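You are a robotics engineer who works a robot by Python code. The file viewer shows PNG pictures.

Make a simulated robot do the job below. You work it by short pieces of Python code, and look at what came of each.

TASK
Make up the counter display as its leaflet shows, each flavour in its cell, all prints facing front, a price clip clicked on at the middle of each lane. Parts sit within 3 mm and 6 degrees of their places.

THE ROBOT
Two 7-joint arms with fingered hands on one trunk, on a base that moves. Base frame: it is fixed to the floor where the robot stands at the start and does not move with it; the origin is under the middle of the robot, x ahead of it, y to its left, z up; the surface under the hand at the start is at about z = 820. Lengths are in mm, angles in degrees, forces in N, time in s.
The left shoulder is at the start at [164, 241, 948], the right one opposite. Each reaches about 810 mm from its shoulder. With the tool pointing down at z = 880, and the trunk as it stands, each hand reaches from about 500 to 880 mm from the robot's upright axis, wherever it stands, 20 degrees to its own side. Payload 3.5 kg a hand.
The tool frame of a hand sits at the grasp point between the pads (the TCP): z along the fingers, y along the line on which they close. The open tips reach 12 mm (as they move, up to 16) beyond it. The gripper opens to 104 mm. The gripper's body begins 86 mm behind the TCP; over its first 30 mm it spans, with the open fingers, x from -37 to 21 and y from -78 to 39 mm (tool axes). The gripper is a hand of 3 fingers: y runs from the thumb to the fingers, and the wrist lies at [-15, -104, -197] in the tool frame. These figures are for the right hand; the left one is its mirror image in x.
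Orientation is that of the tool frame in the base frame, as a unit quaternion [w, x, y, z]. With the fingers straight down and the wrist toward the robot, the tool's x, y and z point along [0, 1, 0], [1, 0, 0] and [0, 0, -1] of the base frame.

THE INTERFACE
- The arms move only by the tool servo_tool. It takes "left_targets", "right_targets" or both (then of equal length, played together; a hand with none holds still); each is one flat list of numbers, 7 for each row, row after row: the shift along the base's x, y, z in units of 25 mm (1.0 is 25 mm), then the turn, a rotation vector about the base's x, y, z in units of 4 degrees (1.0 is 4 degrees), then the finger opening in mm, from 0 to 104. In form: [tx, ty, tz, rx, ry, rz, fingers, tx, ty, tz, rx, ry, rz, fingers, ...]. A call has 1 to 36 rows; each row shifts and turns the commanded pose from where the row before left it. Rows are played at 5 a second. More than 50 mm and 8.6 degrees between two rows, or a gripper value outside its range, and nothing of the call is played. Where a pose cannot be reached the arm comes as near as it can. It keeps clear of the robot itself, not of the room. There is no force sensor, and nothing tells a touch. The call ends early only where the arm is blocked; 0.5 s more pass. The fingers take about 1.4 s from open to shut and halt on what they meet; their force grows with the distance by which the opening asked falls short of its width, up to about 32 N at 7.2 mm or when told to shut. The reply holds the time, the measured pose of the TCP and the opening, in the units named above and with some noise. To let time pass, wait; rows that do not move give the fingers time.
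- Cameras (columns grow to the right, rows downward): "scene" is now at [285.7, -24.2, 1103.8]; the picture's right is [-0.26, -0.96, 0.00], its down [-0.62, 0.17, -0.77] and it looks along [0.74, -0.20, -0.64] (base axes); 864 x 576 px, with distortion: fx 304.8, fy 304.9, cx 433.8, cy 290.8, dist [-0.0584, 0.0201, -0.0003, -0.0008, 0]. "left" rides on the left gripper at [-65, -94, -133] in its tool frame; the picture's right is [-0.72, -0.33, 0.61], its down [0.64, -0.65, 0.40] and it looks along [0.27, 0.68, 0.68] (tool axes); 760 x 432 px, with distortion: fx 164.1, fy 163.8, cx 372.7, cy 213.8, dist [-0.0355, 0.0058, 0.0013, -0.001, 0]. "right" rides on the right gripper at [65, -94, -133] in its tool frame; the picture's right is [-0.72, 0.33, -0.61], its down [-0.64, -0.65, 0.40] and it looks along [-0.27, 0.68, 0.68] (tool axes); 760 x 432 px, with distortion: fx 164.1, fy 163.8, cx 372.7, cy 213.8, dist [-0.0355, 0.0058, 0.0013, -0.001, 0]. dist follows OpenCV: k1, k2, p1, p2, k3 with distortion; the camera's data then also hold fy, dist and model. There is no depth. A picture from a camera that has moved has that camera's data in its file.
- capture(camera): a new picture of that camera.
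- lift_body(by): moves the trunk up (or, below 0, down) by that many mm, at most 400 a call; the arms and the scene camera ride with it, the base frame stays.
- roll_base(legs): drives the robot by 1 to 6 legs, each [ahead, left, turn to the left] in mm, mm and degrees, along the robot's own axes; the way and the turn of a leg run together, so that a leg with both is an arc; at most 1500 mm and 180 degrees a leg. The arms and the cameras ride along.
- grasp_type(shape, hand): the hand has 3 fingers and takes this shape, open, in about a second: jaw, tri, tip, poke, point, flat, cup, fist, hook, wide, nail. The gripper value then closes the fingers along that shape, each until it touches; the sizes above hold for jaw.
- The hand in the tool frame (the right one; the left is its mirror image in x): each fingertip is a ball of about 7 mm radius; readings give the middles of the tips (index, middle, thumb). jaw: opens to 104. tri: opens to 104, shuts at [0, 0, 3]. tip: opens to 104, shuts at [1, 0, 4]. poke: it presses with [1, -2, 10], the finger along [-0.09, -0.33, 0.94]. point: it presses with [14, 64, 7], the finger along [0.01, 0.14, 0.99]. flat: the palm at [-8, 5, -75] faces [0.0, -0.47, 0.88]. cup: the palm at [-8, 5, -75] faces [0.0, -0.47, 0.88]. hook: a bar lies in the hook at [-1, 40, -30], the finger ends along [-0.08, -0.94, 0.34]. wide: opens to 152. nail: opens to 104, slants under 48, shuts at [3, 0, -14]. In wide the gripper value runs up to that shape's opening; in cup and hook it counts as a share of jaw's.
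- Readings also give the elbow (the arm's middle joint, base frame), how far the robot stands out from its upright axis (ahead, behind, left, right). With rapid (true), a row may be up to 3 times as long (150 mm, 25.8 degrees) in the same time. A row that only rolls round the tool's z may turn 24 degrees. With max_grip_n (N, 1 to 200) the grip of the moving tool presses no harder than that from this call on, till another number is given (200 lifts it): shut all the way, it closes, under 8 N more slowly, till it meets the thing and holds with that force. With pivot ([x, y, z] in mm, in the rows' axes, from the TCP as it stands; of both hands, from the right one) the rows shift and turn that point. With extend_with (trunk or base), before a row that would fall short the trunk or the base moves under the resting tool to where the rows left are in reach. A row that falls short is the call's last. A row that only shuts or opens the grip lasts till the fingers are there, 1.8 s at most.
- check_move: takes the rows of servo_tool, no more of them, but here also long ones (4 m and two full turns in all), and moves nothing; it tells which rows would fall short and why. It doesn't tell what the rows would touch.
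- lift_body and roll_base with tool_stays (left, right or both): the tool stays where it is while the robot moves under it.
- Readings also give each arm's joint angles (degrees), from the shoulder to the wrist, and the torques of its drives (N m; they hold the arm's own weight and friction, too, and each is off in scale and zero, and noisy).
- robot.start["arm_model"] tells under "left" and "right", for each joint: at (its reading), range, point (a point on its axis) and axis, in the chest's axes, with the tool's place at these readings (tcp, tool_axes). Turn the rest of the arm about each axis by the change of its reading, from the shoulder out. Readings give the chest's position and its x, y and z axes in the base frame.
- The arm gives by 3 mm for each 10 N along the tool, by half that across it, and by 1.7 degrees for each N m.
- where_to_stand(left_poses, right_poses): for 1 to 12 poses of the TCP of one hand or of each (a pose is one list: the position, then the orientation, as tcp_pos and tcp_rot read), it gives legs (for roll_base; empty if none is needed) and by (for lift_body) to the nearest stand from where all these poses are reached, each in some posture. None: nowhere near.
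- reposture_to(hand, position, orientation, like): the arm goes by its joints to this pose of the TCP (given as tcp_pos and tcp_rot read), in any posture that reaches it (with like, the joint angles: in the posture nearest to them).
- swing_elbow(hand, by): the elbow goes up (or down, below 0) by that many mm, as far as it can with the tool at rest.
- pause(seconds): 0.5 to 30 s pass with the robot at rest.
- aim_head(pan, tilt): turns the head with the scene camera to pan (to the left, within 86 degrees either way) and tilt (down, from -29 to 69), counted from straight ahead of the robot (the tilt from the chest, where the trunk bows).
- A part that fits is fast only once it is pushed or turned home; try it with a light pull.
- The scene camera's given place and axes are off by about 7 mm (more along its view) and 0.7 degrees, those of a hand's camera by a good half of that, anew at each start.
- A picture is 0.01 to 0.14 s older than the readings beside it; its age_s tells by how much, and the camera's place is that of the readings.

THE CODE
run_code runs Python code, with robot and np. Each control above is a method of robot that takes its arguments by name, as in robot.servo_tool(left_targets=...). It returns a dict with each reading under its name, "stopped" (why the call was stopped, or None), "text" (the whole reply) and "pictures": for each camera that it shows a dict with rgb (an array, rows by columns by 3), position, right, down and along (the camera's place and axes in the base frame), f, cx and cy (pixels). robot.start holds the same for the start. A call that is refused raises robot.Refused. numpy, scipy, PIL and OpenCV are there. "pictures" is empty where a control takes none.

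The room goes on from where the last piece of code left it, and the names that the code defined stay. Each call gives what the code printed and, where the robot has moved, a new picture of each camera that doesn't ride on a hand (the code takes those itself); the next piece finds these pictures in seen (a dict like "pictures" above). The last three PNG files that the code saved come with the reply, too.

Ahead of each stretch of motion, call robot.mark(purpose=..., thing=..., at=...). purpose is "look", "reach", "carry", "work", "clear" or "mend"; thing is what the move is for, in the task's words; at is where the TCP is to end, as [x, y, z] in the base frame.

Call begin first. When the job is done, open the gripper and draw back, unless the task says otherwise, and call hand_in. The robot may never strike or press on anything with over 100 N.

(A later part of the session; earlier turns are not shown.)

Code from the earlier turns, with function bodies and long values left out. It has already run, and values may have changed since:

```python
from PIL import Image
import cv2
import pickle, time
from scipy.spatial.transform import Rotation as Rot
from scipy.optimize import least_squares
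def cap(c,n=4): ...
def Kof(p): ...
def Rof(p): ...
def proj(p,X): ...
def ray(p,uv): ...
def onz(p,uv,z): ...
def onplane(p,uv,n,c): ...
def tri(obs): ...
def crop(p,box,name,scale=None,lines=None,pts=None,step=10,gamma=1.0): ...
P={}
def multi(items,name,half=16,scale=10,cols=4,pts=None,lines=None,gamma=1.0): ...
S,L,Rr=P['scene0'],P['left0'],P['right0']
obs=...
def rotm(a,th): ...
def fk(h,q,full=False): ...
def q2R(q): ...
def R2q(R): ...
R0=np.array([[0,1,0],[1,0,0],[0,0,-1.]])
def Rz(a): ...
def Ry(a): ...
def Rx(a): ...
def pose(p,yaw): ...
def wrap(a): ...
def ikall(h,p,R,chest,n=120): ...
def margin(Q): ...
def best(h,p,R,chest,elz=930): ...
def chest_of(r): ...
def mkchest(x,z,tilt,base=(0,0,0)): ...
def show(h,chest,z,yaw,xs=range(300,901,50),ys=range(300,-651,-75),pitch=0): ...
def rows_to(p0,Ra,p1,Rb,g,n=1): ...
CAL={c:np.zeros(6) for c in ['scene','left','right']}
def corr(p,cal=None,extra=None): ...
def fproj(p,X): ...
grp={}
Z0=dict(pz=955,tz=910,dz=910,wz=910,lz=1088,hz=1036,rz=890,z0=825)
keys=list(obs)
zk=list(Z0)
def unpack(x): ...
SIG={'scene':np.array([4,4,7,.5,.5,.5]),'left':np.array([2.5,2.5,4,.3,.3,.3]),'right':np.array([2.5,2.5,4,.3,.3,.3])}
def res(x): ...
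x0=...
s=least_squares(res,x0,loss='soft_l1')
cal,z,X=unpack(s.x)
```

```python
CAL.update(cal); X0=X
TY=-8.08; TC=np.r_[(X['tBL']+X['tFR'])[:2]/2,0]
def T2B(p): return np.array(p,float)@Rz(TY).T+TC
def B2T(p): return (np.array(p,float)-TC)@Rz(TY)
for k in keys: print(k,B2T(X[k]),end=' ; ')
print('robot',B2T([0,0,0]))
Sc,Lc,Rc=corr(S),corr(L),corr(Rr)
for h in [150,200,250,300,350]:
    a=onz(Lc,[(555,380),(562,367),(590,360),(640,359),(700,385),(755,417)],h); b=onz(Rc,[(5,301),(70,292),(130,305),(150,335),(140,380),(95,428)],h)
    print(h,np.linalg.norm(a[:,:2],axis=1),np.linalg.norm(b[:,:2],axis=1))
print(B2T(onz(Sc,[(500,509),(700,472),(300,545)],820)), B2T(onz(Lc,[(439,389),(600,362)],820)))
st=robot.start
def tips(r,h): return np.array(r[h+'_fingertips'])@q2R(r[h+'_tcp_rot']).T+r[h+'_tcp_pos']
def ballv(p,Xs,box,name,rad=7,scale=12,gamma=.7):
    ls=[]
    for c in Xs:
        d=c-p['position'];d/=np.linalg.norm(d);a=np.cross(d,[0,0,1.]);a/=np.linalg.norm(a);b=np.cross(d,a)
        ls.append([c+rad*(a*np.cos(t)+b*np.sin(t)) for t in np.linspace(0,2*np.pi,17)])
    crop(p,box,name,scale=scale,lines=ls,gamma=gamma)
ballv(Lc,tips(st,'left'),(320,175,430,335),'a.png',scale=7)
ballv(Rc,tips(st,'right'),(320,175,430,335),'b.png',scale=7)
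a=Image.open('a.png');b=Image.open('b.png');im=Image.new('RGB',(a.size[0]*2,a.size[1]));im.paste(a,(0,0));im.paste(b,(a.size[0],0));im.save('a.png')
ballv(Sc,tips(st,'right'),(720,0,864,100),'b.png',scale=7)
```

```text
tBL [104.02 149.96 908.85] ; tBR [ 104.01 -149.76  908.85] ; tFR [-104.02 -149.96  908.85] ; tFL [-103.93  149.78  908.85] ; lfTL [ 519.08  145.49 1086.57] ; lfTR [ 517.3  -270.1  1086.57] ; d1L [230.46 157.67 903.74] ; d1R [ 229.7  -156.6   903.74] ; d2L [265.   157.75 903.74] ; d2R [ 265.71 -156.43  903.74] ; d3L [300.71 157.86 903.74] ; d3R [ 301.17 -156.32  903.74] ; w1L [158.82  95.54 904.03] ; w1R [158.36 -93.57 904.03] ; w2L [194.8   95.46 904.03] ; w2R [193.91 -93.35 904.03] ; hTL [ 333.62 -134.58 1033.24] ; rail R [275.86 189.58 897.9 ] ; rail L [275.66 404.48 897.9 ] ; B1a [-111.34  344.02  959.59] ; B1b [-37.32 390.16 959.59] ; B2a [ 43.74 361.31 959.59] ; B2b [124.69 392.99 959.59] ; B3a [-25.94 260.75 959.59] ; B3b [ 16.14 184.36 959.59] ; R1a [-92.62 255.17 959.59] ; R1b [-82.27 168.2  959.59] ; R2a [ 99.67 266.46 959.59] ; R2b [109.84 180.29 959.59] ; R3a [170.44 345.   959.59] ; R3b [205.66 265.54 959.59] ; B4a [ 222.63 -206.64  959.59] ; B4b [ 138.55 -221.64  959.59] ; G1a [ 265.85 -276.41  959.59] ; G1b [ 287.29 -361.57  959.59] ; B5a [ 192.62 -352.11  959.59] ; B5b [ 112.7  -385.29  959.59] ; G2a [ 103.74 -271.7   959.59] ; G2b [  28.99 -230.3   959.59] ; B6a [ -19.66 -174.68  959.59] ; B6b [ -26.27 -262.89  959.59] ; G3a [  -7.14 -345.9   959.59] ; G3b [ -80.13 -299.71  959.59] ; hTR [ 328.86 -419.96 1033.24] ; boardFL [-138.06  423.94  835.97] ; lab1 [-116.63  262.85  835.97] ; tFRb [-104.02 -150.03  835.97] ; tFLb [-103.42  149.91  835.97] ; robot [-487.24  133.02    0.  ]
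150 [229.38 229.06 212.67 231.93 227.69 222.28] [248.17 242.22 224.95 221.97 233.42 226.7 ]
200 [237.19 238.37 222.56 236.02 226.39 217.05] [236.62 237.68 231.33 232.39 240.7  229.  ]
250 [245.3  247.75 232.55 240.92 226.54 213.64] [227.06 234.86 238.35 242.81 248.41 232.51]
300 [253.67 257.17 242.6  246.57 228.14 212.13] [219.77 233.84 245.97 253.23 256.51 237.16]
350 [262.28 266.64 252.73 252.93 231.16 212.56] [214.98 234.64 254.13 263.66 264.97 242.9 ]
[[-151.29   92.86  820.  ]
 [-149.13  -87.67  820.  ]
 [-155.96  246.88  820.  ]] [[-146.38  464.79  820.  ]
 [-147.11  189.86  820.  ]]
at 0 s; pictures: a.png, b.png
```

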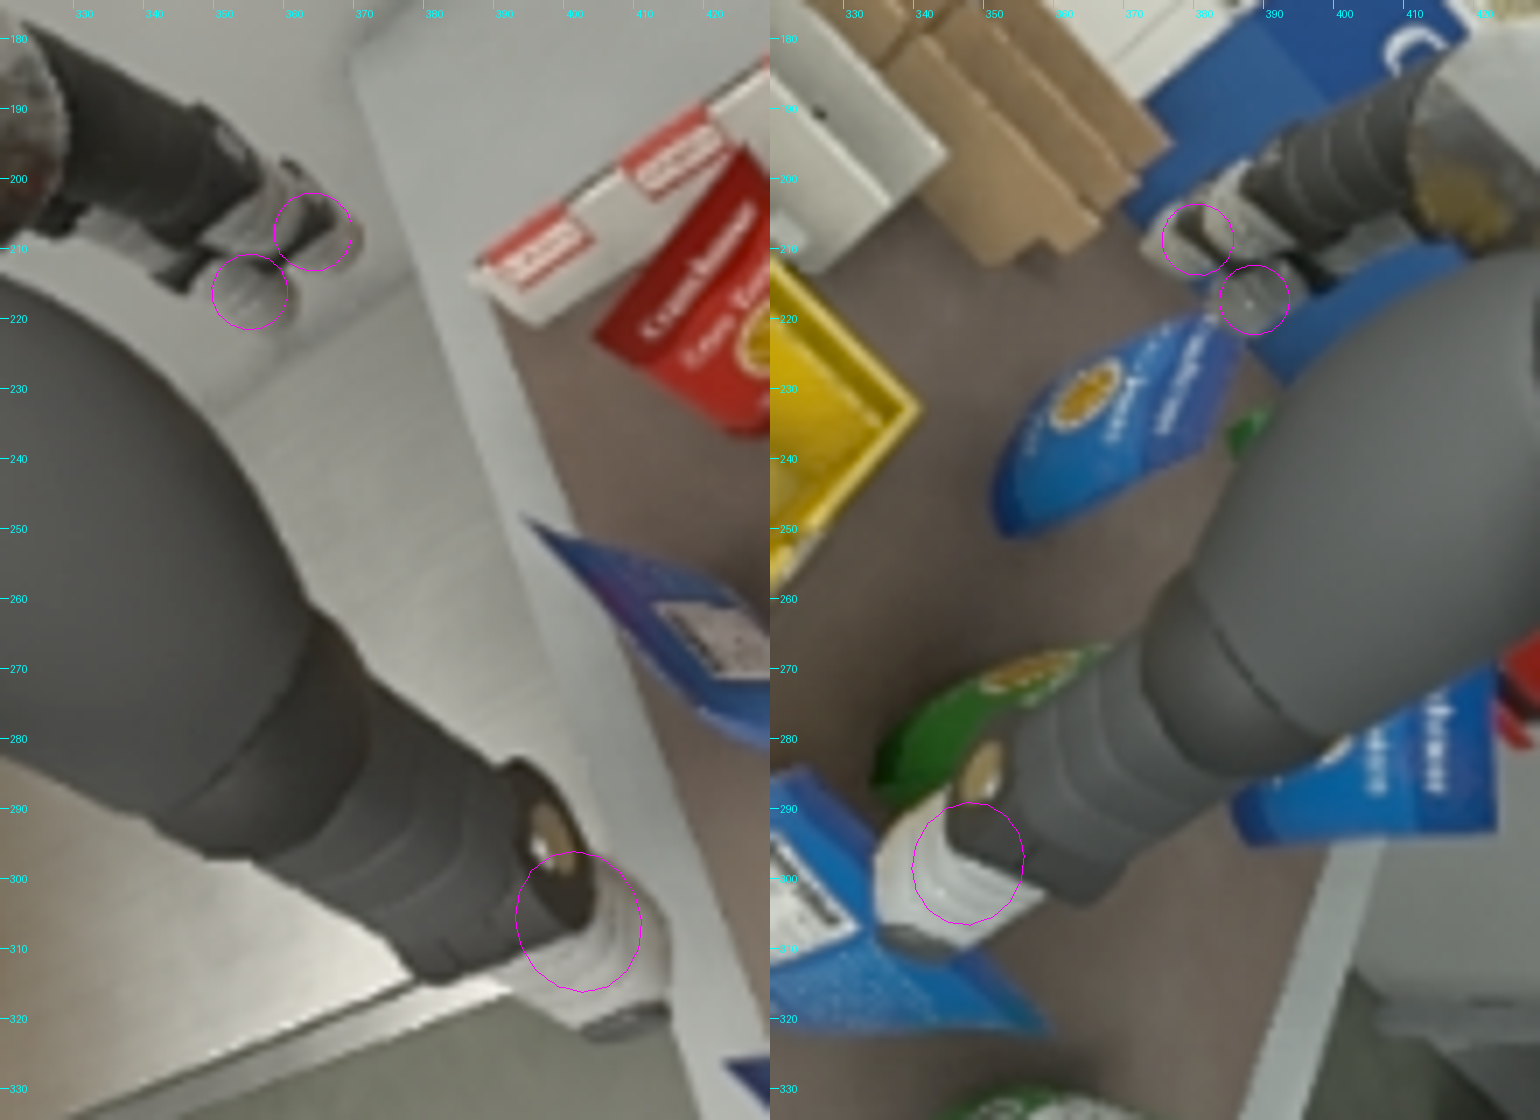

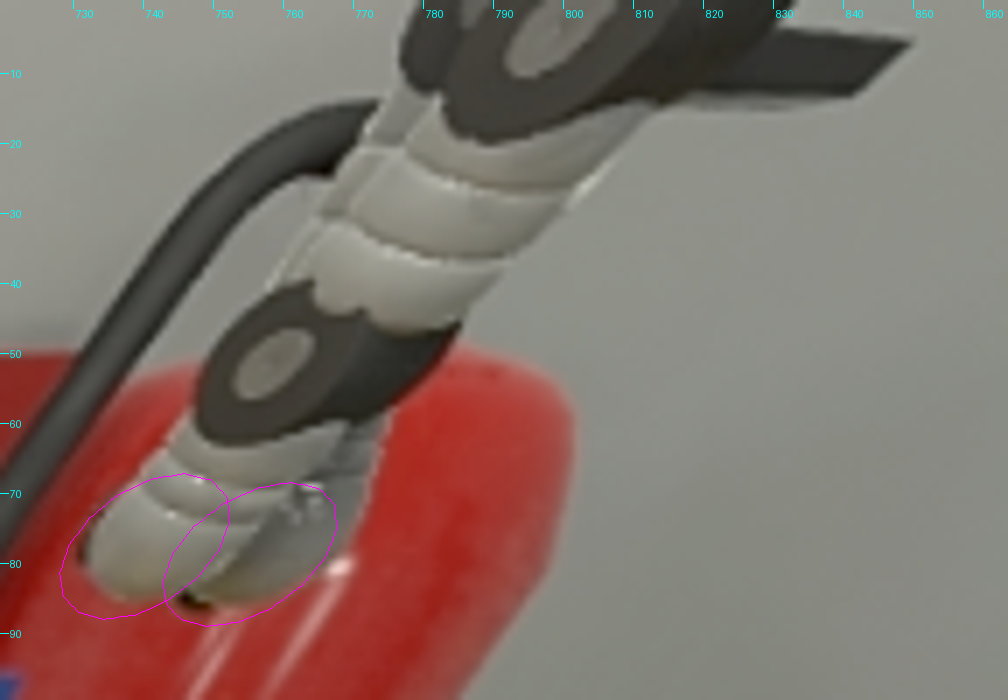

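```python
PO={}
for k in ['B1','B2','B3','R1','R2','R3','B4','G1','B5','G2','B6','G3']:
    a=B2T(X[k+'a']);b=B2T(X[k+'b']); d=b-a
    back=k in('B1','B2','B3','B6','G3')
    yaw=wrap(np.degrees(np.arctan2(d[1],d[0]))+90+(180 if back else 0))
    PO[k]=((a+b)/2,yaw); print(k,PO[k],np.linalg.norm(d).round(1))
def RT(yaw,roll=0,pitch=0): return Rz(yaw)@Rx(roll)@Ry(pitch)@R0
def trunk(dz):
    t=max(0,23.9*(1-dz/520)); return 362*np.sin(np.radians(t)),956+dz,t
def bm(h,p,yaw,ch,rolls=(0,),elz=1000):
    return max(best(h,p,RT(yaw,r),ch,elz)[0] for r in rolls)
rolls=(-20,0,20)
REQ={'A':[('right',(301,0,890),0),('right',(301,0,975),0),('right',(-54,0,895),0),('right',(-54,0,975),0)],
'B':[('right',(-5,48,895),90),('right',(-5,-48,895),90),('right',(-5,48,975),90)],
'D':[('left',(276,369,890),0),('left',(276,225,1010),0),('left',(-102,-96,900),0),('left',(-102,96,900),0),('left',(-102,0,1000),0)],
'E':[('right',(331,-277,1018),0),('right',(331,-277,1050),0),('right',(200,-100,1110),0),('right',(96,0,1110),0)]}
for D in (420,450,487):
  for dz in (0,100,200,300):
    ch=mkchest(*trunk(dz),base=(-D,0,0))
    print(D,dz,{k:[int(bm(h,p,y,ch,rolls)) for h,p,y in v] for k,v in REQ.items()})
print('stay')
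for dz in (0,100,200,300):
    ch=mkchest(*trunk(dz),base=(-487,133,8.08))
    print(dz,{k:[int(bm(h,p,y,ch,rolls)) for h,p,y in v] for k,v in REQ.items()})
```

```text
B1 (array([-74.33, 367.09, 959.59]), np.float64(-58.06810618546598)) 87.2
B2 (array([ 84.21, 377.15, 959.59]), np.float64(-68.62592851572487)) 86.9
B3 (array([ -4.9 , 222.56, 959.59]), np.float64(-151.15209257489187)) 87.2
R1 (array([-87.44, 211.68, 959.59]), np.float64(6.786401490037633)) 87.6
R2 (array([104.76, 223.37, 959.59]), np.float64(6.732028903101565)) 86.8
R3 (array([188.05, 305.27, 959.59]), np.float64(23.90685737286435)) 86.9
B4 (array([ 180.59, -214.14,  959.59]), np.float64(-79.88581064747476)) 85.4
G1 (array([ 276.57, -318.99,  959.59]), np.float64(14.132466413050054)) 87.8
B5 (array([ 152.66, -368.7 ,  959.59]), np.float64(-67.453834417201)) 86.5
G2 (array([  66.36, -251.  ,  959.59]), np.float64(-118.97514898240229)) 85.4
B6 (array([ -22.96, -218.78,  959.59]), np.float64(175.71127272902527)) 88.5
G3 (array([ -43.64, -322.81,  959.59]), np.float64(57.668287085343195)) 86.4
420 0 {'A': [40, 35, 10, 11], 'B': [39, 30, 37], 'D': [38, 34, 12, 2, 11], 'E': [33, 30, 21, 17]}
420 100 {'A': [38, 37, 14, 14], 'B': [40, 31, 42], 'D': [60, 47, 7, -4, 11], 'E': [47, 43, 35, 29]}
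420 200 {'A': [33, 34, 12, 15], 'B': [43, 39, 43], 'D': [63, 59, 10, 0, 12], 'E': [52, 50, 46, 30]}
420 300 {'A': [-99, 25, 21, 14], 'B': [43, 53, 40], 'D': [52, 62, 22, 11, 10], 'E': [37, 38, 50, 36]}
450 0 {'A': [36, 30, 13, 12], 'B': [38, 32, 37], 'D': [41, 34, 13, 4, 12], 'E': [28, -99, 22, 19]}
450 100 {'A': [34, 31, 16, 16], 'B': [43, 38, 41], 'D': [59, 47, 9, -1, 12], 'E': [40, 32, 36, 31]}
450 200 {'A': [26, 27, 15, 17], 'B': [40, 48, 41], 'D': [56, 60, 13, 2, 15], 'E': [34, 30, 47, 37]}
450 300 {'A': [-99, -99, 25, 18], 'B': [41, 50, 43], 'D': [33, 50, 25, 14, 13], 'E': [-99, -99, 56, 37]}
487 0 {'A': [28, 17, 17, 16], 'B': [40, 32, 37], 'D': [43, 35, 16, 7, 15], 'E': [-99, -99, 24, 20]}
487 100 {'A': [24, 19, 19, 18], 'B': [40, 42, 43], 'D': [53, 48, 13, 2, 15], 'E': [-99, -99, 37, 32]}
487 200 {'A': [-99, -99, 18, 19], 'B': [43, 45, 43], 'D': [43, 46, 17, 7, 18], 'E': [-99, -99, 49, 44]}
487 300 {'A': [-99, -99, 31, 24], 'B': [43, 54, 40], 'D': [-99, 25, 30, 19, 16], 'E': [-99, -99, 50, 47]}
stay
0 {'A': [42, 38, 0, 7], 'B': [27, 31, 32], 'D': [45, -99, -3, 18, 14], 'E': [-99, -99, 19, 16]}
100 {'A': [60, 51, -4, 1], 'B': [37, 37, 33], 'D': [42, 18, -6, 15, 14], 'E': [15, -99, 33, 29]}
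200 {'A': [50, 53, 1, 0], 'B': [46, 45, 40], 'D': [-99, -99, -3, 16, 12], 'E': [-99, -99, 48, 31]}
300 {'A': [-99, 27, 16, 8], 'B': [48, 48, 45], 'D': [-99, -99, 0, 27, 15], 'E': [-99, -99, 59, 32]}
at 0 s; pictures: none, as the robot has not moved
```

```python
yaws=list(range(-180,181,30))
D=440
for dz in (170,300,420):
    ch=mkchest(*trunk(dz),base=(-D,0,0)); print('dz',dz,'yaws',yaws)
    for nm,h,p in [('B3','left',(-5,222,945)),('B3hi','left',(-5,222,1080)),('cL3','left',(19,96,950)),('cM2','left',(-30,0,950)),('cM2hi','left',(-30,0,1060)),('cR2','left',(-30,-96,950)),('cL1','left',(-78,96,950)),('cL1hi','left',(-78,96,1060)),('B6','right',(-23,-219,945)),('B6hi','right',(-23,-219,1080)),('G2','right',(66,-251,945)),('cR4','right',(67,-96,950)),('cR1','right',(-78,-96,950)),('cR1hi','right',(-78,-96,1060)),('cM1','right',(-78,0,950)),('cL4','right',(67,96,950))]:
        print('%6s'%nm,' '.join('%4d'%bm(h,p,y,ch,(0,)) for y in yaws))
```

```text
dz 170 yaws [-180, -150, -120, -90, -60, -30, 0, 30, 60, 90, 120, 150, 180]
    B3   20   27   35   24   11    0   -4   -1    7   18   17   17   20
  B3hi    9   16   26   32   20   10    6    8    9    7    6    7    9
   cL3   23   33   42   28   15    7    7   15   25   22   18   18   23
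   cM2   27   39   36   22   12    8   12   21   14   11   12   17   27
 cM2hi   19   33   40   29   19   15   19   18   14   10    7    9   19
   cR2   10   22   32   35   25   24   16    6    0   -4   -5    0   10
   cL1   32   28   18    5   -5  -99  -99    0   12   23   25   27   32
 cL1hi   22   32   24   13    3   -2    0    7   13   11   12   15   22
    B6   22   17   17   16    4   -5  -99   -3    7   20   31   29   22
  B6hi   10    7    7    6    8    5    3    7   17   28   26   17   10
    G2   13   12   14   17   21   12   10   17   30   44   32   20   13
   cR4   16   12   15   19   25   24   17   18   26   40   42   28   16
   cR1   32   27   25   23   12    0  -99  -99   -5    5   17   28   32
 cR1hi   22   15   12   11   13    7    0   -2    3   13   24   32   22
   cM1   30   20   14   11   12   18    6    0    3   12   25   38   30
   cL4  -99  -99  -99  -13    0    9   20   30   35   33   25    8  -99
dz 300 yaws [-180, -150, -120, -90, -60, -30, 0, 30, 60, 90, 120, 150, 180]
    B3   25   32   45   37   24   13    7   10   19   20   20   22   25
  B3hi   17   25   36   33   19    8    2    5   15   18   16   14   17
   cL3   25   35   49   41   27   19   18   26   23   21   20   19   25
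   cM2   24   36   46   34   23   18   22   20   13   11   11   15   24
 cM2hi   23   36   45   30   19   14   18   22   15   11   10   14   23
   cR2    3   17   29   36   36   29   18    7    0   -6  -13  -99    3
   cL1   33   40   30   17    6    0    1    9   21   23   24   27   33
 cL1hi   30   36   26   13    2   -5   -3    4   17   24   23   24   30
    B6   26   21   21   20   16    7    4    9   20   32   44   34   26
  B6hi   19   16   16   18   11    2    0    4   15   28   37   26   19
    G2   18   17   19   21   24   24   23   30   43   53   37   25   18
   cR4   17   13   16   21   24   28   28   30   39   54   45   29   17
   cR1   33   27   24   23   21    9    1    0    6   17   30   40   33
 cR1hi   30   24   23   24   17    4   -3   -5    2   13   26   36   30
   cM1   28   19   13   10   12   16   15   10   14   24   37   40   28
   cL4  -99  -99  -99  -99   -4    8   20   29   32   29   16  -99  -99
dz 420 yaws [-180, -150, -120, -90, -60, -30, 0, 30, 60, 90, 120, 150, 180]
    B3   26   34   47   60   46   35   30   32   25   23   24   24   26
  B3hi   21   29   42   45   31   19   13   16   22   20   19   19   21
   cL3  -99   30   45   56   49   40   39   30   25   20   16   10  -99
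   cM2    9   25   38   47   44   39   34   22   14    8    3  -99    9
 cM2hi   19   32   43   43   31   26   29   22   14   10    8   10   19
   cR2  -99  -99   20   30   33   29   19    8   -4  -99  -99  -99  -99
   cL1   33   44   52   39   28   22   22   21   20   21   24   27   33
 cL1hi   31   41   39   26   14    7    8   15   22   22   23   25   31
    B6   29   25   23   22   24   29   26   31   41   55   49   36   29
  B6hi   23   19   19   20   21   12   10   15   26   40   43   31   23
    G2  -99  -99   24   27   31   42   45   52   67   54   22  -99  -99
   cR4  -99  -99  -99   17   26   35   49   52   56   48   29  -99  -99
   cR1   33   27   24   21   20   21   22   22   28   39   52   44   33
 cR1hi   31   25   23   22   22   15    8    7   14   26   39   41   31
   cM1   21   12    9   10   13   19   28   30   34   45   43   32   21
   cL4  -99  -99  -99  -99  -99    0   14   23   24   14  -99  -99  -99
at 0 s; pictures: none, as the robot has not moved
```

```python
ST={}
def upd(r):
    for k,v in r.items():
        if k not in('pictures',): ST[k]=v
    if r.get('stopped'): print('STOPPED',r['stopped'])
    return r
upd(robot.start)
robot.mark(purpose='reach',thing='stand at the display tray',at=[444,-356,1255])
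r=upd(robot.lift_body(by=170)); print(r['text'])
for c in ['scene','left','right']: P[c+'1']=cap(c,4)
```

```text
clock: 2.7
left_tcp_pos: [536.0, 111.3, 1330.2]
left_tcp_rot: [-0.003, 0.707, 0.707, -0.002]
left_gripper_width: 103.6
left_shape: jaw
left_fingertips: [[-6.3, 57.7, 2.8], [10.9, 58.8, 4.0], [-0.2, -58.7, 2.4]]
left_joint angles: [137.9, 9.8, -57.7, 53.9, 69.2, -115.3, 39.2]
left_joint torques: [12.29, 0.72, 2.96, 0.34, -0.39, 0.56, 0.14]
left_elbow: [327.1, 270.1, 1314.6]
right_tcp_pos: [443.8, -355.6, 1254.9]
right_tcp_rot: [-0.001, 0.707, 0.707, -0.001]
right_gripper_width: 103.4
right_shape: jaw
right_fingertips: [[6.1, 58.8, 3.0], [-11.2, 58.4, 4.3], [-0.8, -59.2, 1.5]]
right_joint angles: [133.6, 60.2, -60.9, 95.4, 89.9, -115.0, 34.6]
right_joint torques: [8.86, -4.49, 4.16, -1.39, -0.29, 0.4, 0.05]
right_elbow: [232.5, -488.3, 1226.9]
trunk travel left (down, up): [-220.0, 534.0]
robot x, y, heading: [-0.7, 1.9, -0.0]
stands out: [613.0, 240.0, 346.0, 562.0]
chest position: [71.5, 0.2, 1124.4]
chest axes: [[0.9795, 0.0, -0.2016], [0.0, 1.0, 0.0001], [0.2016, -0.0001, 0.9795]]
head pan, tilt: [-15.3, 40.0]
at 3 s; pictures: scene
```

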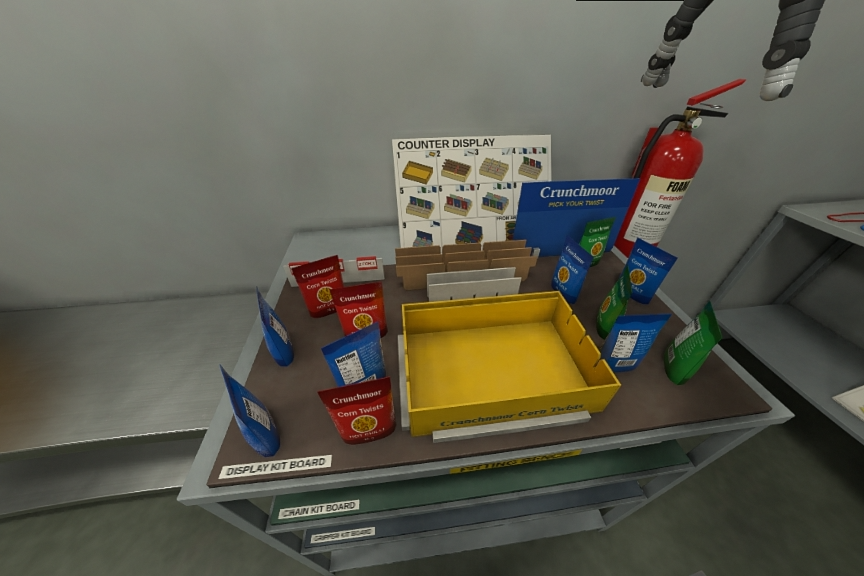

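```python
def trunk(dz):
    t=max(0,23.9-dz*12.27/168.5); return 356*np.sin(np.radians(t)),956+dz,t
for D in (415,425,440):
  for dz in (100,168.5):
    ch=mkchest(*trunk(dz),base=(-D,0,0))
    print(D,dz,{k:[int(bm(h,p,y,ch,rolls)) for h,p,y in v] for k,v in REQ.items()})
    print('    ',[int(bm('right',(301,0,z),0,ch,(r,))) for z in (890,975) for r in (0,10,20)],[int(bm('right',(-54,0,z),0,ch,(r,))) for z in (890,975) for r in (-10,0,10,20)])
for v0 in (0,40,80):
    ch=mkchest(*trunk(168.5),base=(-430,v0,0))
    print(v0,{k:[int(bm(h,p,y,ch,rolls)) for h,p,y in v] for k,v in REQ.items()})
    print('    ',[int(bm('right',(301,0,z),0,ch,(r,))) for z in (890,975) for r in (0,10,20)],[int(bm('right',(-54,0,z),0,ch,(r,))) for z in (890,975) for r in (-10,0,10,20)])
S1=corr(P['scene1'])
crop(S1,(370,200,680,450),'a.png',pts=[X[k] for k in keys])
print(B2T(onz(S1,[(280,524),(690,466)],700)),B2T(onz(S1,[(178,499),(793,416)],820)))
```

```text
415 100 {'A': [37, 35, 15, 17], 'B': [43, 34, 42], 'D': [60, 48, 7, -3, 13], 'E': [45, 41, 35, 31]}
     [24, 31, 37, 21, 29, 35] [13, 6, 0, -5, 18, 12, 5, 0]
415 168.5 {'A': [31, 31, 14, 17], 'B': [42, 42, 42], 'D': [60, 57, 10, 0, 15], 'E': [42, 39, 46, 37]}
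     [17, 25, 31, 17, 25, 31] [16, 10, 4, 0, 17, 10, 4, 0]
425 100 {'A': [35, 33, 16, 17], 'B': [43, 36, 41], 'D': [59, 49, 8, -2, 13], 'E': [42, 38, 36, 31]}
     [22, 29, 35, 19, 27, 33] [14, 7, 1, -3, 19, 13, 7, 1]
425 168.5 {'A': [28, 28, 15, 18], 'B': [41, 45, 41], 'D': [60, 57, 11, 0, 16], 'E': [35, 30, 47, 39]}
     [13, 22, 28, 12, 22, 28] [18, 11, 6, 1, 18, 12, 6, 0]
440 100 {'A': [32, 30, 17, 17], 'B': [42, 40, 40], 'D': [56, 49, 10, 0, 14], 'E': [34, 24, 37, 32]}
     [18, 26, 32, 13, 23, 30] [16, 9, 3, -1, 21, 15, 8, 3]
440 168.5 {'A': [23, 24, 16, 19], 'B': [40, 47, 41], 'D': [54, 57, 13, 2, 17], 'E': [14, -99, 47, 42]}
     [-99, 15, 23, -99, 14, 24] [20, 13, 8, 3, 20, 14, 8, 3]
0 {'A': [27, 27, 15, 18], 'B': [41, 46, 41], 'D': [58, 57, 12, 1, 16], 'E': [31, 24, 47, 40]}
     [9, 20, 27, -99, 20, 27] [18, 12, 6, 2, 19, 12, 7, 1]
40 {'A': [34, 34, 17, 17], 'B': [48, 44, 44], 'D': [59, 57, 15, 8, 15], 'E': [30, 23, 46, 36]}
     [22, 28, 34, 21, 28, 34] [11, 5, 0, -2, 11, 6, 1, -3]
80 {'A': [40, 40, 10, 10], 'B': [47, 43, 42], 'D': [59, 53, 9, 13, 16], 'E': [27, 17, 47, 33]}
     [30, 35, 40, 29, 35, 40] [4, 0, -4, -99, 5, 0, -3, -99]
[[-159.32  369.77  700.  ]
 [-164.72 -341.31  700.  ]] [[-146.09  465.82  820.  ]
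 [-147.62 -465.73  820.  ]]
at 3 s; pictures: a.png
```

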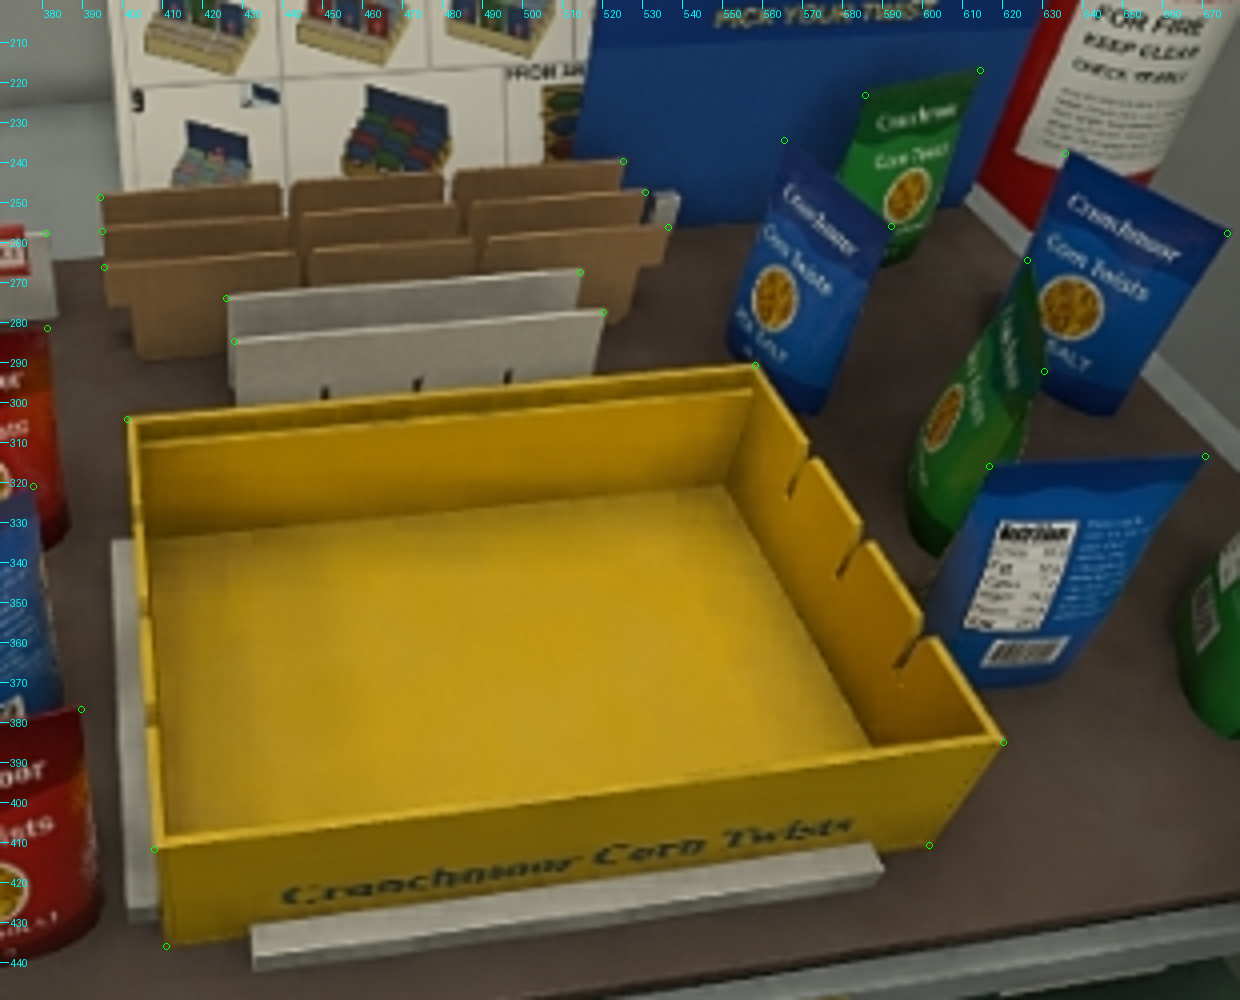

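```python
tgt=T2B([-425,10,0]); cur=ST['robot x, y, heading']
d=Rz(-TY/2)@np.r_[tgt[:2]-cur[:2],0]; print(tgt,d)
robot.mark(purpose='reach',thing='stand at the display tray',at=[float(x) for x in Rz(TY)@np.array(ST['right_tcp_pos'])+tgt])
r=upd(robot.roll_base(legs=[[float(d[0]),float(d[1]),TY]]))
r=upd(robot.aim_head(pan=0,tilt=40)); print(r['text'])
print(B2T([*ST['robot x, y, heading'][:2],0]))
for c in ['scene','left','right']: P[c+'2']=cap(c,6)
S2,L2,R2=[corr(P[c+'2']) for c in ['scene','left','right']]
crop(S2,(270,120,600,420),'a.png',pts=[X[k] for k in keys])
crop(L2,(300,0,760,400),'b.png',pts=[X[k] for k in keys],scale=3,step=20)
crop(R2,(0,0,460,400),'c.png',pts=[X[k] for k in keys],scale=3,step=20)
```

```text
[  44.33 -130.55    0.  ] [  54.25 -128.94    0.  ]
clock: 5.5
left_tcp_pos: [589.6, -98.0, 1332.2]
left_tcp_rot: [-0.002, 0.755, 0.656, -0.001]
left_gripper_width: 103.6
left_shape: jaw
left_fingertips: [[-6.3, 57.7, 2.8], [10.9, 58.8, 4.0], [-0.2, -58.7, 2.4]]
left_joint angles: [138.0, 9.8, -57.7, 53.9, 69.3, -115.3, 39.2]
left_joint torques: [11.74, 0.97, 3.1, 0.48, -0.37, 0.55, 0.18]
left_elbow: [407.4, 86.6, 1312.3]
right_tcp_pos: [433.2, -546.2, 1255.2]
right_tcp_rot: [-0.001, 0.755, 0.656, 0.0]
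right_gripper_width: 103.4
right_shape: jaw
right_fingertips: [[6.1, 58.8, 3.0], [-11.2, 58.4, 4.3], [-0.8, -59.2, 1.5]]
right_joint angles: [133.7, 60.1, -60.8, 95.4, 89.9, -115.1, 34.6]
right_joint torques: [8.33, -4.17, 3.85, -1.0, -0.32, 0.49, 0.08]
right_elbow: [203.5, -650.8, 1225.9]
trunk travel left (down, up): [-219.0, 535.0]
robot x, y, heading: [40.2, -131.5, -8.0]
stands out: [612.0, 240.0, 346.0, 561.0]
chest position: [117.0, -142.5, 1124.7]
chest axes: [[0.97, -0.1364, -0.2012], [0.1392, 0.9903, 0.0], [0.1992, -0.028, 0.9796]]
head pan, tilt: [0.0, 40.0]
[-428.96    8.47    0.  ]
at 6 s; pictures: scene, a.png, b.png, c.png
```

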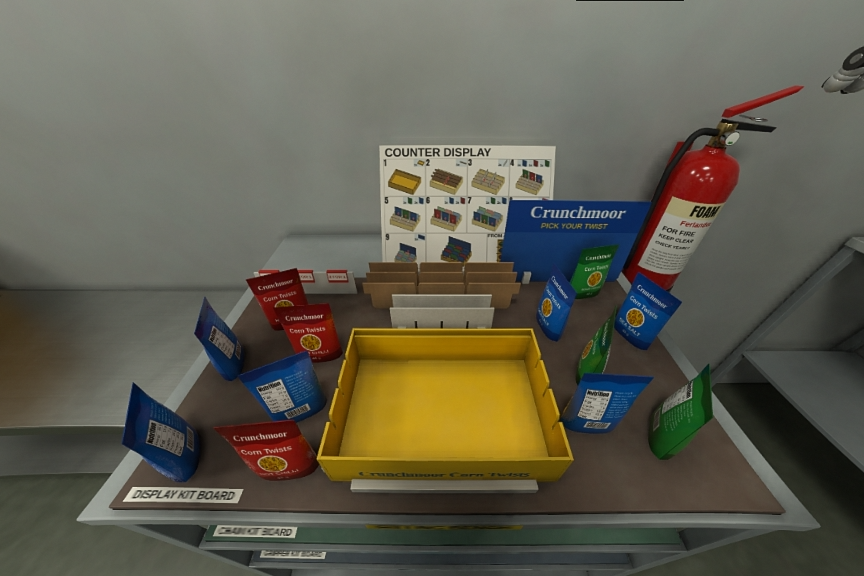

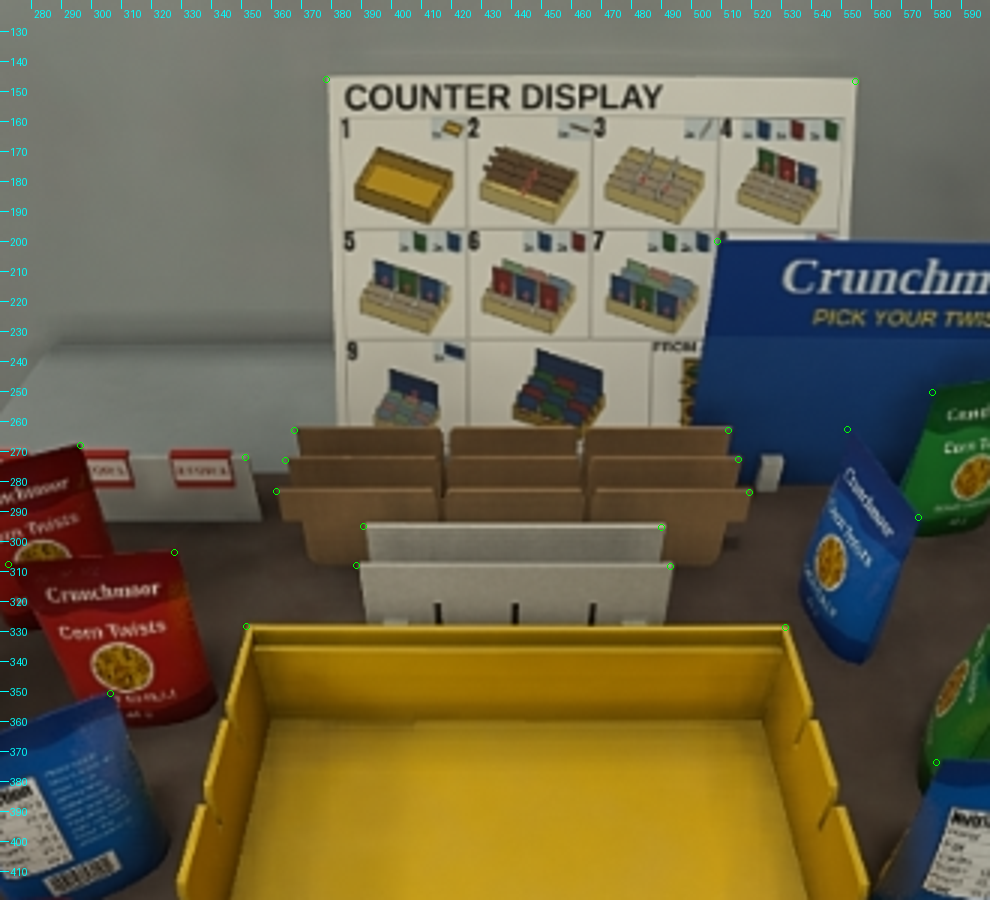

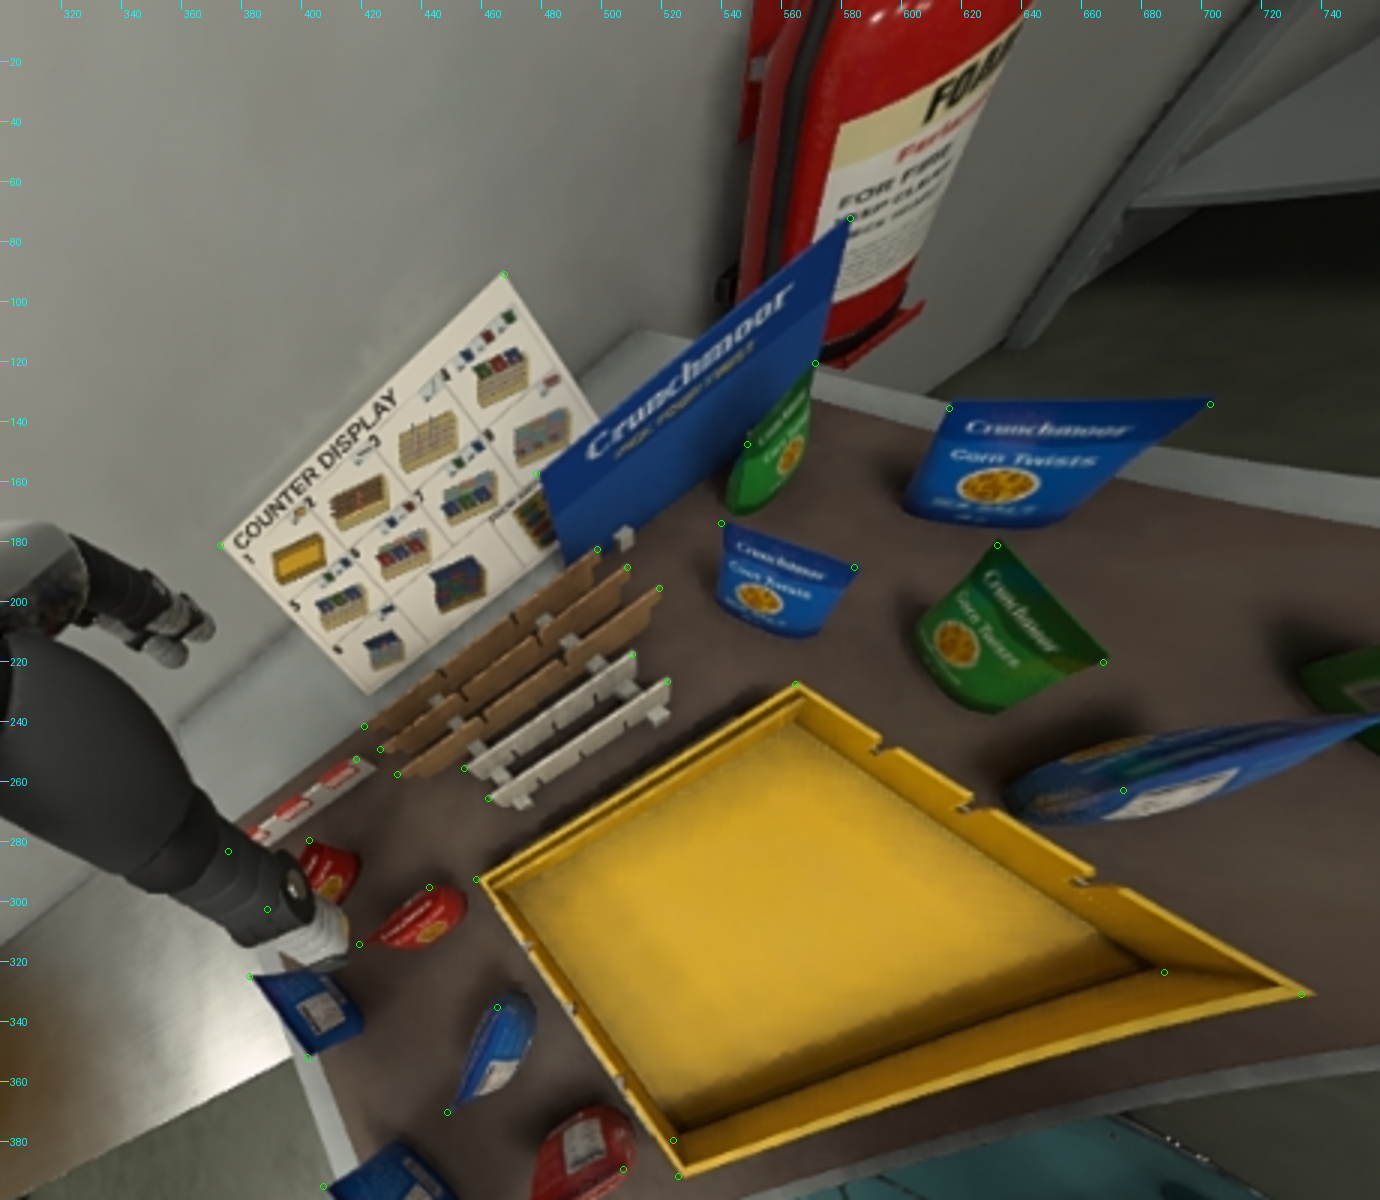

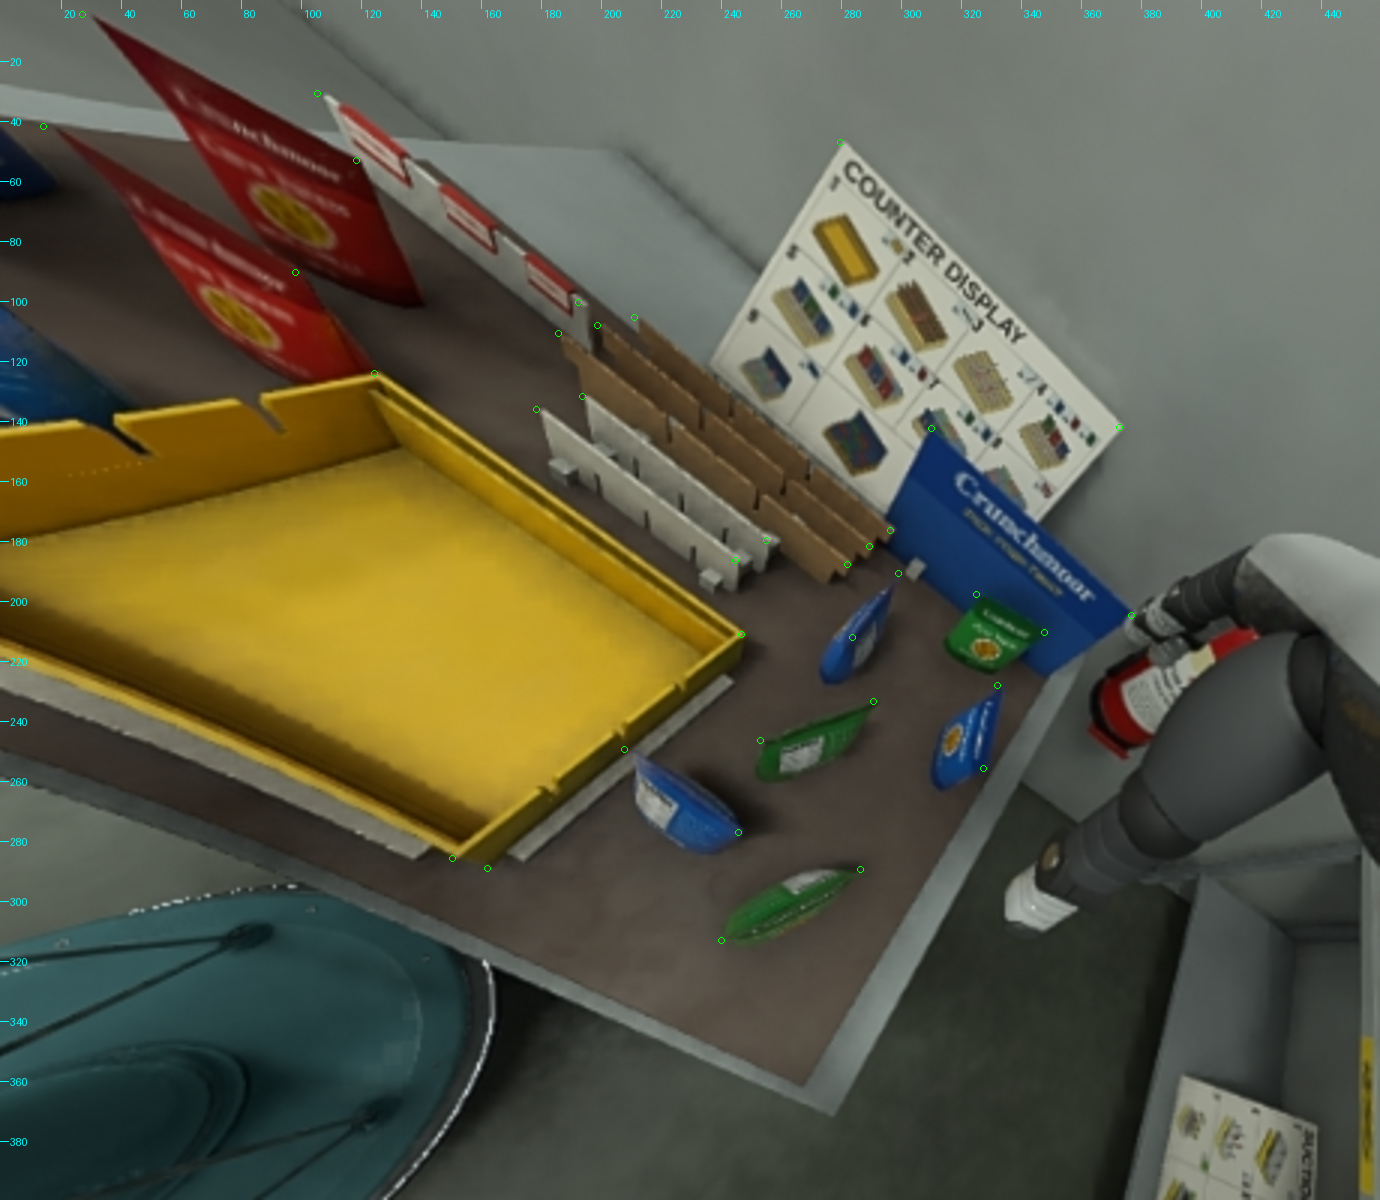

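```python
from scipy.ndimage import map_coordinates, gaussian_filter1d
def chan(p,name):
    key='_ch'+name; src=p.get('_src',p)
    a=p['rgb'].astype(np.float32); R_,G_,B_=a[...,0],a[...,1],a[...,2]
    return {'yel':(R_+G_)/2-B_,'lum':(R_+G_+B_)/3,'dark':-(R_+G_+B_)/3,'blue':B_-R_,'red':R_-G_,'green':G_-(R_+B_)/2,'brown':R_-B_,'R':R_,'B':B_}[name]
def edge_pts(p,A,B,inside,ch,n=16,w=3.5,minS=6,t0=.06,t1=.94):
    A=np.array(A,float);B=np.array(B,float); im=chan(p,ch); H,W=im.shape; out=[]
    for t in np.linspace(t0,t1,n):
        Xp=A+(B-A)*t
        c=(Xp-p['position']); 
        if c@p['along']<0.3*np.linalg.norm(c): continue
        u,u2,ui=fproj(p,[Xp,Xp+(B-A)*1e-3,Xp+np.array(inside)*0.5])
        if not(w+2<u[0]<W-w-3 and w+2<u[1]<H-w-3): continue
        tg=(u2-u)/np.linalg.norm(u2-u); nr=np.array([-tg[1],tg[0]])
        if nr@(ui-u)>0: nr=-nr
        s=np.arange(-w-1,w+1.01,.125)
        pr=np.mean([map_coordinates(im,[u[1]+s*nr[1]+k*tg[1],u[0]+s*nr[0]+k*tg[0]],order=1) for k in(-1.5,-.75,0,.75,1.5)],0)
        g=-gaussian_filter1d(pr,4,order=1)*8; i=8+np.argmax(g[8:-8])
        if g[i]<minS or i in(8,len(s)-9): continue
        out.append(u+nr*s[i])
    return np.array(out).reshape(-1,2)
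def undn(p,uv): return cv2.undistortPointsIter(np.array(uv,float).reshape(-1,1,2),Kof(p),np.array(p['dist'],float),None,None,(3,100,1e-10)).reshape(-1,2)
def lineres(p,A,B,nuv):
    R=np.array([p['right'],p['down'],p['along']]); a=R@(A-p['position']);b=R@(B-p['position']); l=np.cross(a,b)
    return (nuv@l[:2]+l[2])/np.hypot(l[0],l[1])*p['f']
MP=dict(tx=TC[0],ty=TC[1],tyaw=TY,hu=104,hv=150,tz=909,z0=836,lu=518,lv1=145.5,lv2=-270,lz=1086.5,lu0=455,lyaw=0,hu_=331,hv1=-134.6,hv2=-420,hz=1033,hu0=331,hyaw=0)
def W(m,p): return np.array(p,float)@Rz(m['tyaw']).T+[m['tx'],m['ty'],0]
def model_edges(m):
    E={}; hu,hv,tz,z0=m['hu'],m['hv'],m['tz'],m['z0']
    c={'FL':(-hu,hv),'FR':(-hu,-hv),'BR':(hu,-hv),'BL':(hu,hv)}
    for a,b in(('FL','FR'),('FR','BR'),('BR','BL'),('BL','FL')):
        E['top'+a+b]=((*c[a],tz),(*c[b],tz))
    for a in c: E['ver'+a]=((*c[a],tz),(*c[a],z0+12))
    lk=np.radians(m['lyaw']);hk=np.radians(m['hyaw'])
    l=lambda v,z:(m['lu0']+(m['lu']-m['lu0'])*(z-820)/(m['lz']-820)+lk*(v+60),v,z)
    E['lT']=(l(m['lv1'],m['lz']),l(m['lv2'],m['lz']));E['lL']=(l(m['lv1'],m['lz']),l(m['lv1'],930));E['lR']=(l(m['lv2'],m['lz']),l(m['lv2'],1010))
    h=lambda v,z:(m['hu0']+(m['hu_']-m['hu0'])*(z-836)/(m['hz']-836)+hk*(v+277),v,z)
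    E['hT']=(h(m['hv1'],m['hz']),h(m['hv2'],m['hz']));E['hL']=(h(m['hv1'],m['hz']),h(m['hv1'],930));E['hR']=(h(m['hv2'],m['hz']),h(m['hv2'],930))
    return {k:W(m,v) for k,v in E.items()}
def find_edges(name,w=3.5,which='tlh'):
    p=corr(P[name]); E=model_edges(MP); c=(p['position']-[MP['tx'],MP['ty'],0])@Rz(MP['tyaw']); out={}
    vis={'F':c[0]<-MP['hu'],'B':c[0]>MP['hu'],'L':c[1]>MP['hv'],'R':c[1]<-MP['hv']}
    near={'F':abs(c[0]+MP['hu'])<15,'B':abs(c[0]-MP['hu'])<15,'L':abs(c[1]-MP['hv'])<15,'R':abs(c[1]+MP['hv'])<15}
    Rt=Rz(MP['tyaw']); inn={'F':Rt@[1,0,0],'B':Rt@[-1,0,0],'L':Rt@[0,-1,0],'R':Rt@[0,1,0]}
    if 't' in which:
      for k,f in(('topFLFR','F'),('topFRBR','R'),('topBRBL','B'),('topBLFL','L')):
        if not vis[f]: out[k]=edge_pts(p,*E[k],inn[f],'yel',w=w,minS=15)
      for a in('FL','FR','BR','BL'):
        if vis[a[0]]!=vis[a[1]] and not(near[a[0]] or near[a[1]]): out['ver'+a]=edge_pts(p,*E['ver'+a],inn[a[0]]+inn[a[1]],'yel',n=6,w=w,minS=10)
    if 'l' in which:
      for k,i in(('lT',[0,0,-1]),('lL',inn['L']),('lR',inn['R'])): out[k]=edge_pts(p,*E[k],i,'lum',n=10,w=w,minS=10)
    if 'h' in which:
      for k,i in(('hT',[0,0,-1]),('hL',inn['L']),('hR',inn['R'])): out[k]=edge_pts(p,*E[k],i,'blue',n=10,w=w,minS=12)
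    return {k:(v,undn(p,v)) for k,v in out.items() if len(v)>=3}
EO={}; PN={}
SIGN={'scene':np.array([.4,.4,.4,.05,.05,.05]),'left':np.array([.5,.5,.5,.1,.1,.1]),'right':np.array([.5,.5,.5,.1,.1,.1])}
def solve(verbose=True,extra=None):
    names=list(EO); mk=list(MP); cams=['scene','left','right']
    def un(x): return {c:x[6*i:6*i+6] for i,c in enumerate(cams)},dict(zip(mk,x[18:18+len(mk)])),dict(zip(names,x[18+len(mk):].reshape(-1,6)))
    def f(x):
        cal,m,pn=un(x);E=model_edges(m);r=[]
        for n in names:
            p=corr(P[n],cal,pn[n]);r.append(pn[n]/SIGN[P[n]['cam']])
            for k,(uv,nuv) in EO[n].items():
                e=lineres(p,*E[k],nuv)/.25; r.append(np.sign(e)*np.sqrt(np.log1p(e*e))*np.sqrt(3/len(e)))
        for c in cams: r.append(cal[c]/SIG[c])
        r.append([m['z0']-836])
        if extra: r.append(extra(cal,m,pn))
        return np.concatenate(r)
    x0=np.r_[np.concatenate([CAL[c] for c in cams]),[MP[k] for k in mk],np.concatenate([PN.get(n,np.zeros(6)) for n in names])]
    s=least_squares(f,x0,max_nfev=40,x_scale='jac'); cal,m,pn=un(s.x); CAL.update(cal);MP.update(m);PN.update(pn)
    sd=np.sqrt(np.diag(np.linalg.pinv(s.jac.T@s.jac)))
    if verbose:
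        for i,c in enumerate(cams): print(c,cal[c],'+-',sd[6*i:6*i+6])
        print({k:(round(float(m[k]),2),round(float(sd[18+i]),2)) for i,k in enumerate(mk)})
        E=model_edges(m)
        for n in names:
            p=corr(P[n],cal,pn[n]); print(n,pn[n],{k:round(float(np.median(lineres(p,*E[k],v[1]))),1) for k,v in EO[n].items()})
for it,w in enumerate((4,3,2)):
    for n in P: EO[n]=find_edges(n,w)
    t=time.time();solve(it==2);print(time.time()-t)
```

```text
33.69267678260803
21.22531509399414
scene [-0.79  6.85 -7.8  -0.23 -0.47 -0.06] +- [1.72 1.75 2.33 0.09 0.12 0.1 ]
left [ 0.59 -1.63  8.48 -0.2  -0.15  0.15] +- [1.72 1.68 2.34 0.11 0.13 0.12]
right [ 2.44 -0.45 -6.32 -0.    0.    0.01] +- [1.67 1.67 2.35 0.13 0.1  0.11]
{'tx': (467.27, 2.0), 'ty': (-202.21, 1.61), 'tyaw': (-8.01, 0.14), 'hu': (105.08, 0.24), 'hv': (151.1, 0.32), 'tz': (905.69, 2.29), 'z0': (836.0, 1.0), 'lu': (525.0, 1.34), 'lv1': (146.84, 0.53), 'lv2': (-273.53, 0.83), 'lz': (1085.22, 2.33), 'lu0': (372.11, 3.01), 'lyaw': (-0.02, 0.14), 'hu_': (333.39, 0.88), 'hv1': (-135.29, 0.45), 'hv2': (-426.87, 1.18), 'hz': (1031.79, 2.29), 'hu0': (328.67, 1.23), 'hyaw': (0.14, 0.16)}
scene0 [-0.14 -0.05 -0.03  0.01 -0.01  0.01] {'topFRBR': 0.1, 'topBRBL': -0.1, 'verFR': -0.0, 'lT': -0.1, 'lL': -0.1, 'lR': 0.1, 'hT': 0.0, 'hL': 0.1, 'hR': 0.1}
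left0 [-0.17 -0.22 -0.04 -0.   -0.02 -0.06] {'topFLFR': -0.0, 'topBRBL': -0.2, 'verFL': 0.0, 'verBL': -0.1, 'lT': -0.0, 'lL': 0.0, 'hL': -0.0}
right0 [ 0.03 -0.24  0.07  0.03  0.02  0.04] {'topFRBR': 0.0, 'topBRBL': -0.0, 'topBLFL': 0.1, 'lT': 0.0, 'lL': 0.0, 'lR': -0.0, 'hL': -0.1}
scene1 [ 0.09  0.11 -0.01 -0.01 -0.01 -0.  ] {'topFRBR': 0.1, 'topBRBL': 0.0, 'topBLFL': 0.1, 'verFR': 0.0, 'lT': 0.0, 'lL': -0.0, 'lR': 0.0, 'hT': -0.0, 'hL': -0.0, 'hR': -0.0}
left1 [-0.08  0.06 -0.1  -0.07  0.06  0.05] {'topFLFR': 0.1, 'topFRBR': -0.4, 'topBRBL': 0.2, 'verFL': 0.2, 'verBL': -0.3, 'lT': -0.0, 'lL': 0.1, 'lR': -0.0, 'hT': -0.0, 'hL': 0.0}
right1 [ 0.    0.14 -0.01 -0.05  0.05 -0.04] {'topFRBR': 0.1, 'topBRBL': 0.1, 'topBLFL': 0.1, 'lT': 0.0, 'lL': 0.1, 'hT': 0.2, 'hL': -0.1}
scene2 [ 0.04  0.01  0.02 -0.    0.01 -0.01] {'topFRBR': 0.1, 'topBRBL': -0.1, 'topBLFL': 0.0, 'verFL': -0.0, 'verFR': 0.0, 'lT': -0.1, 'lL': -0.0, 'lR': -0.0, 'hT': 0.0, 'hL': -0.0, 'hR': -0.0}
left2 [ 0.27  0.1   0.27  0.05 -0.06  0.03] {'topFLFR': 0.1, 'topFRBR': 0.1, 'topBRBL': 0.3, 'topBLFL': 0.1, 'lT': 0.1, 'lL': 0.0, 'lR': 0.1, 'hT': -0.1, 'hL': 0.1, 'hR': -0.2}
right2 [ 0.07  0.09 -0.16  0.02 -0.07  0.01] {'topFLFR': 0.1, 'topBRBL': 0.2, 'topBLFL': -0.4, 'verFR': -0.0, 'verBR': 0.7, 'lT': 0.0, 'lL': -0.1, 'lR': -0.1, 'hT': -0.0, 'hL': 0.1, 'hR': 0.4}
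17.780011415481567
at 6 s; pictures: none, as the robot has not moved
```

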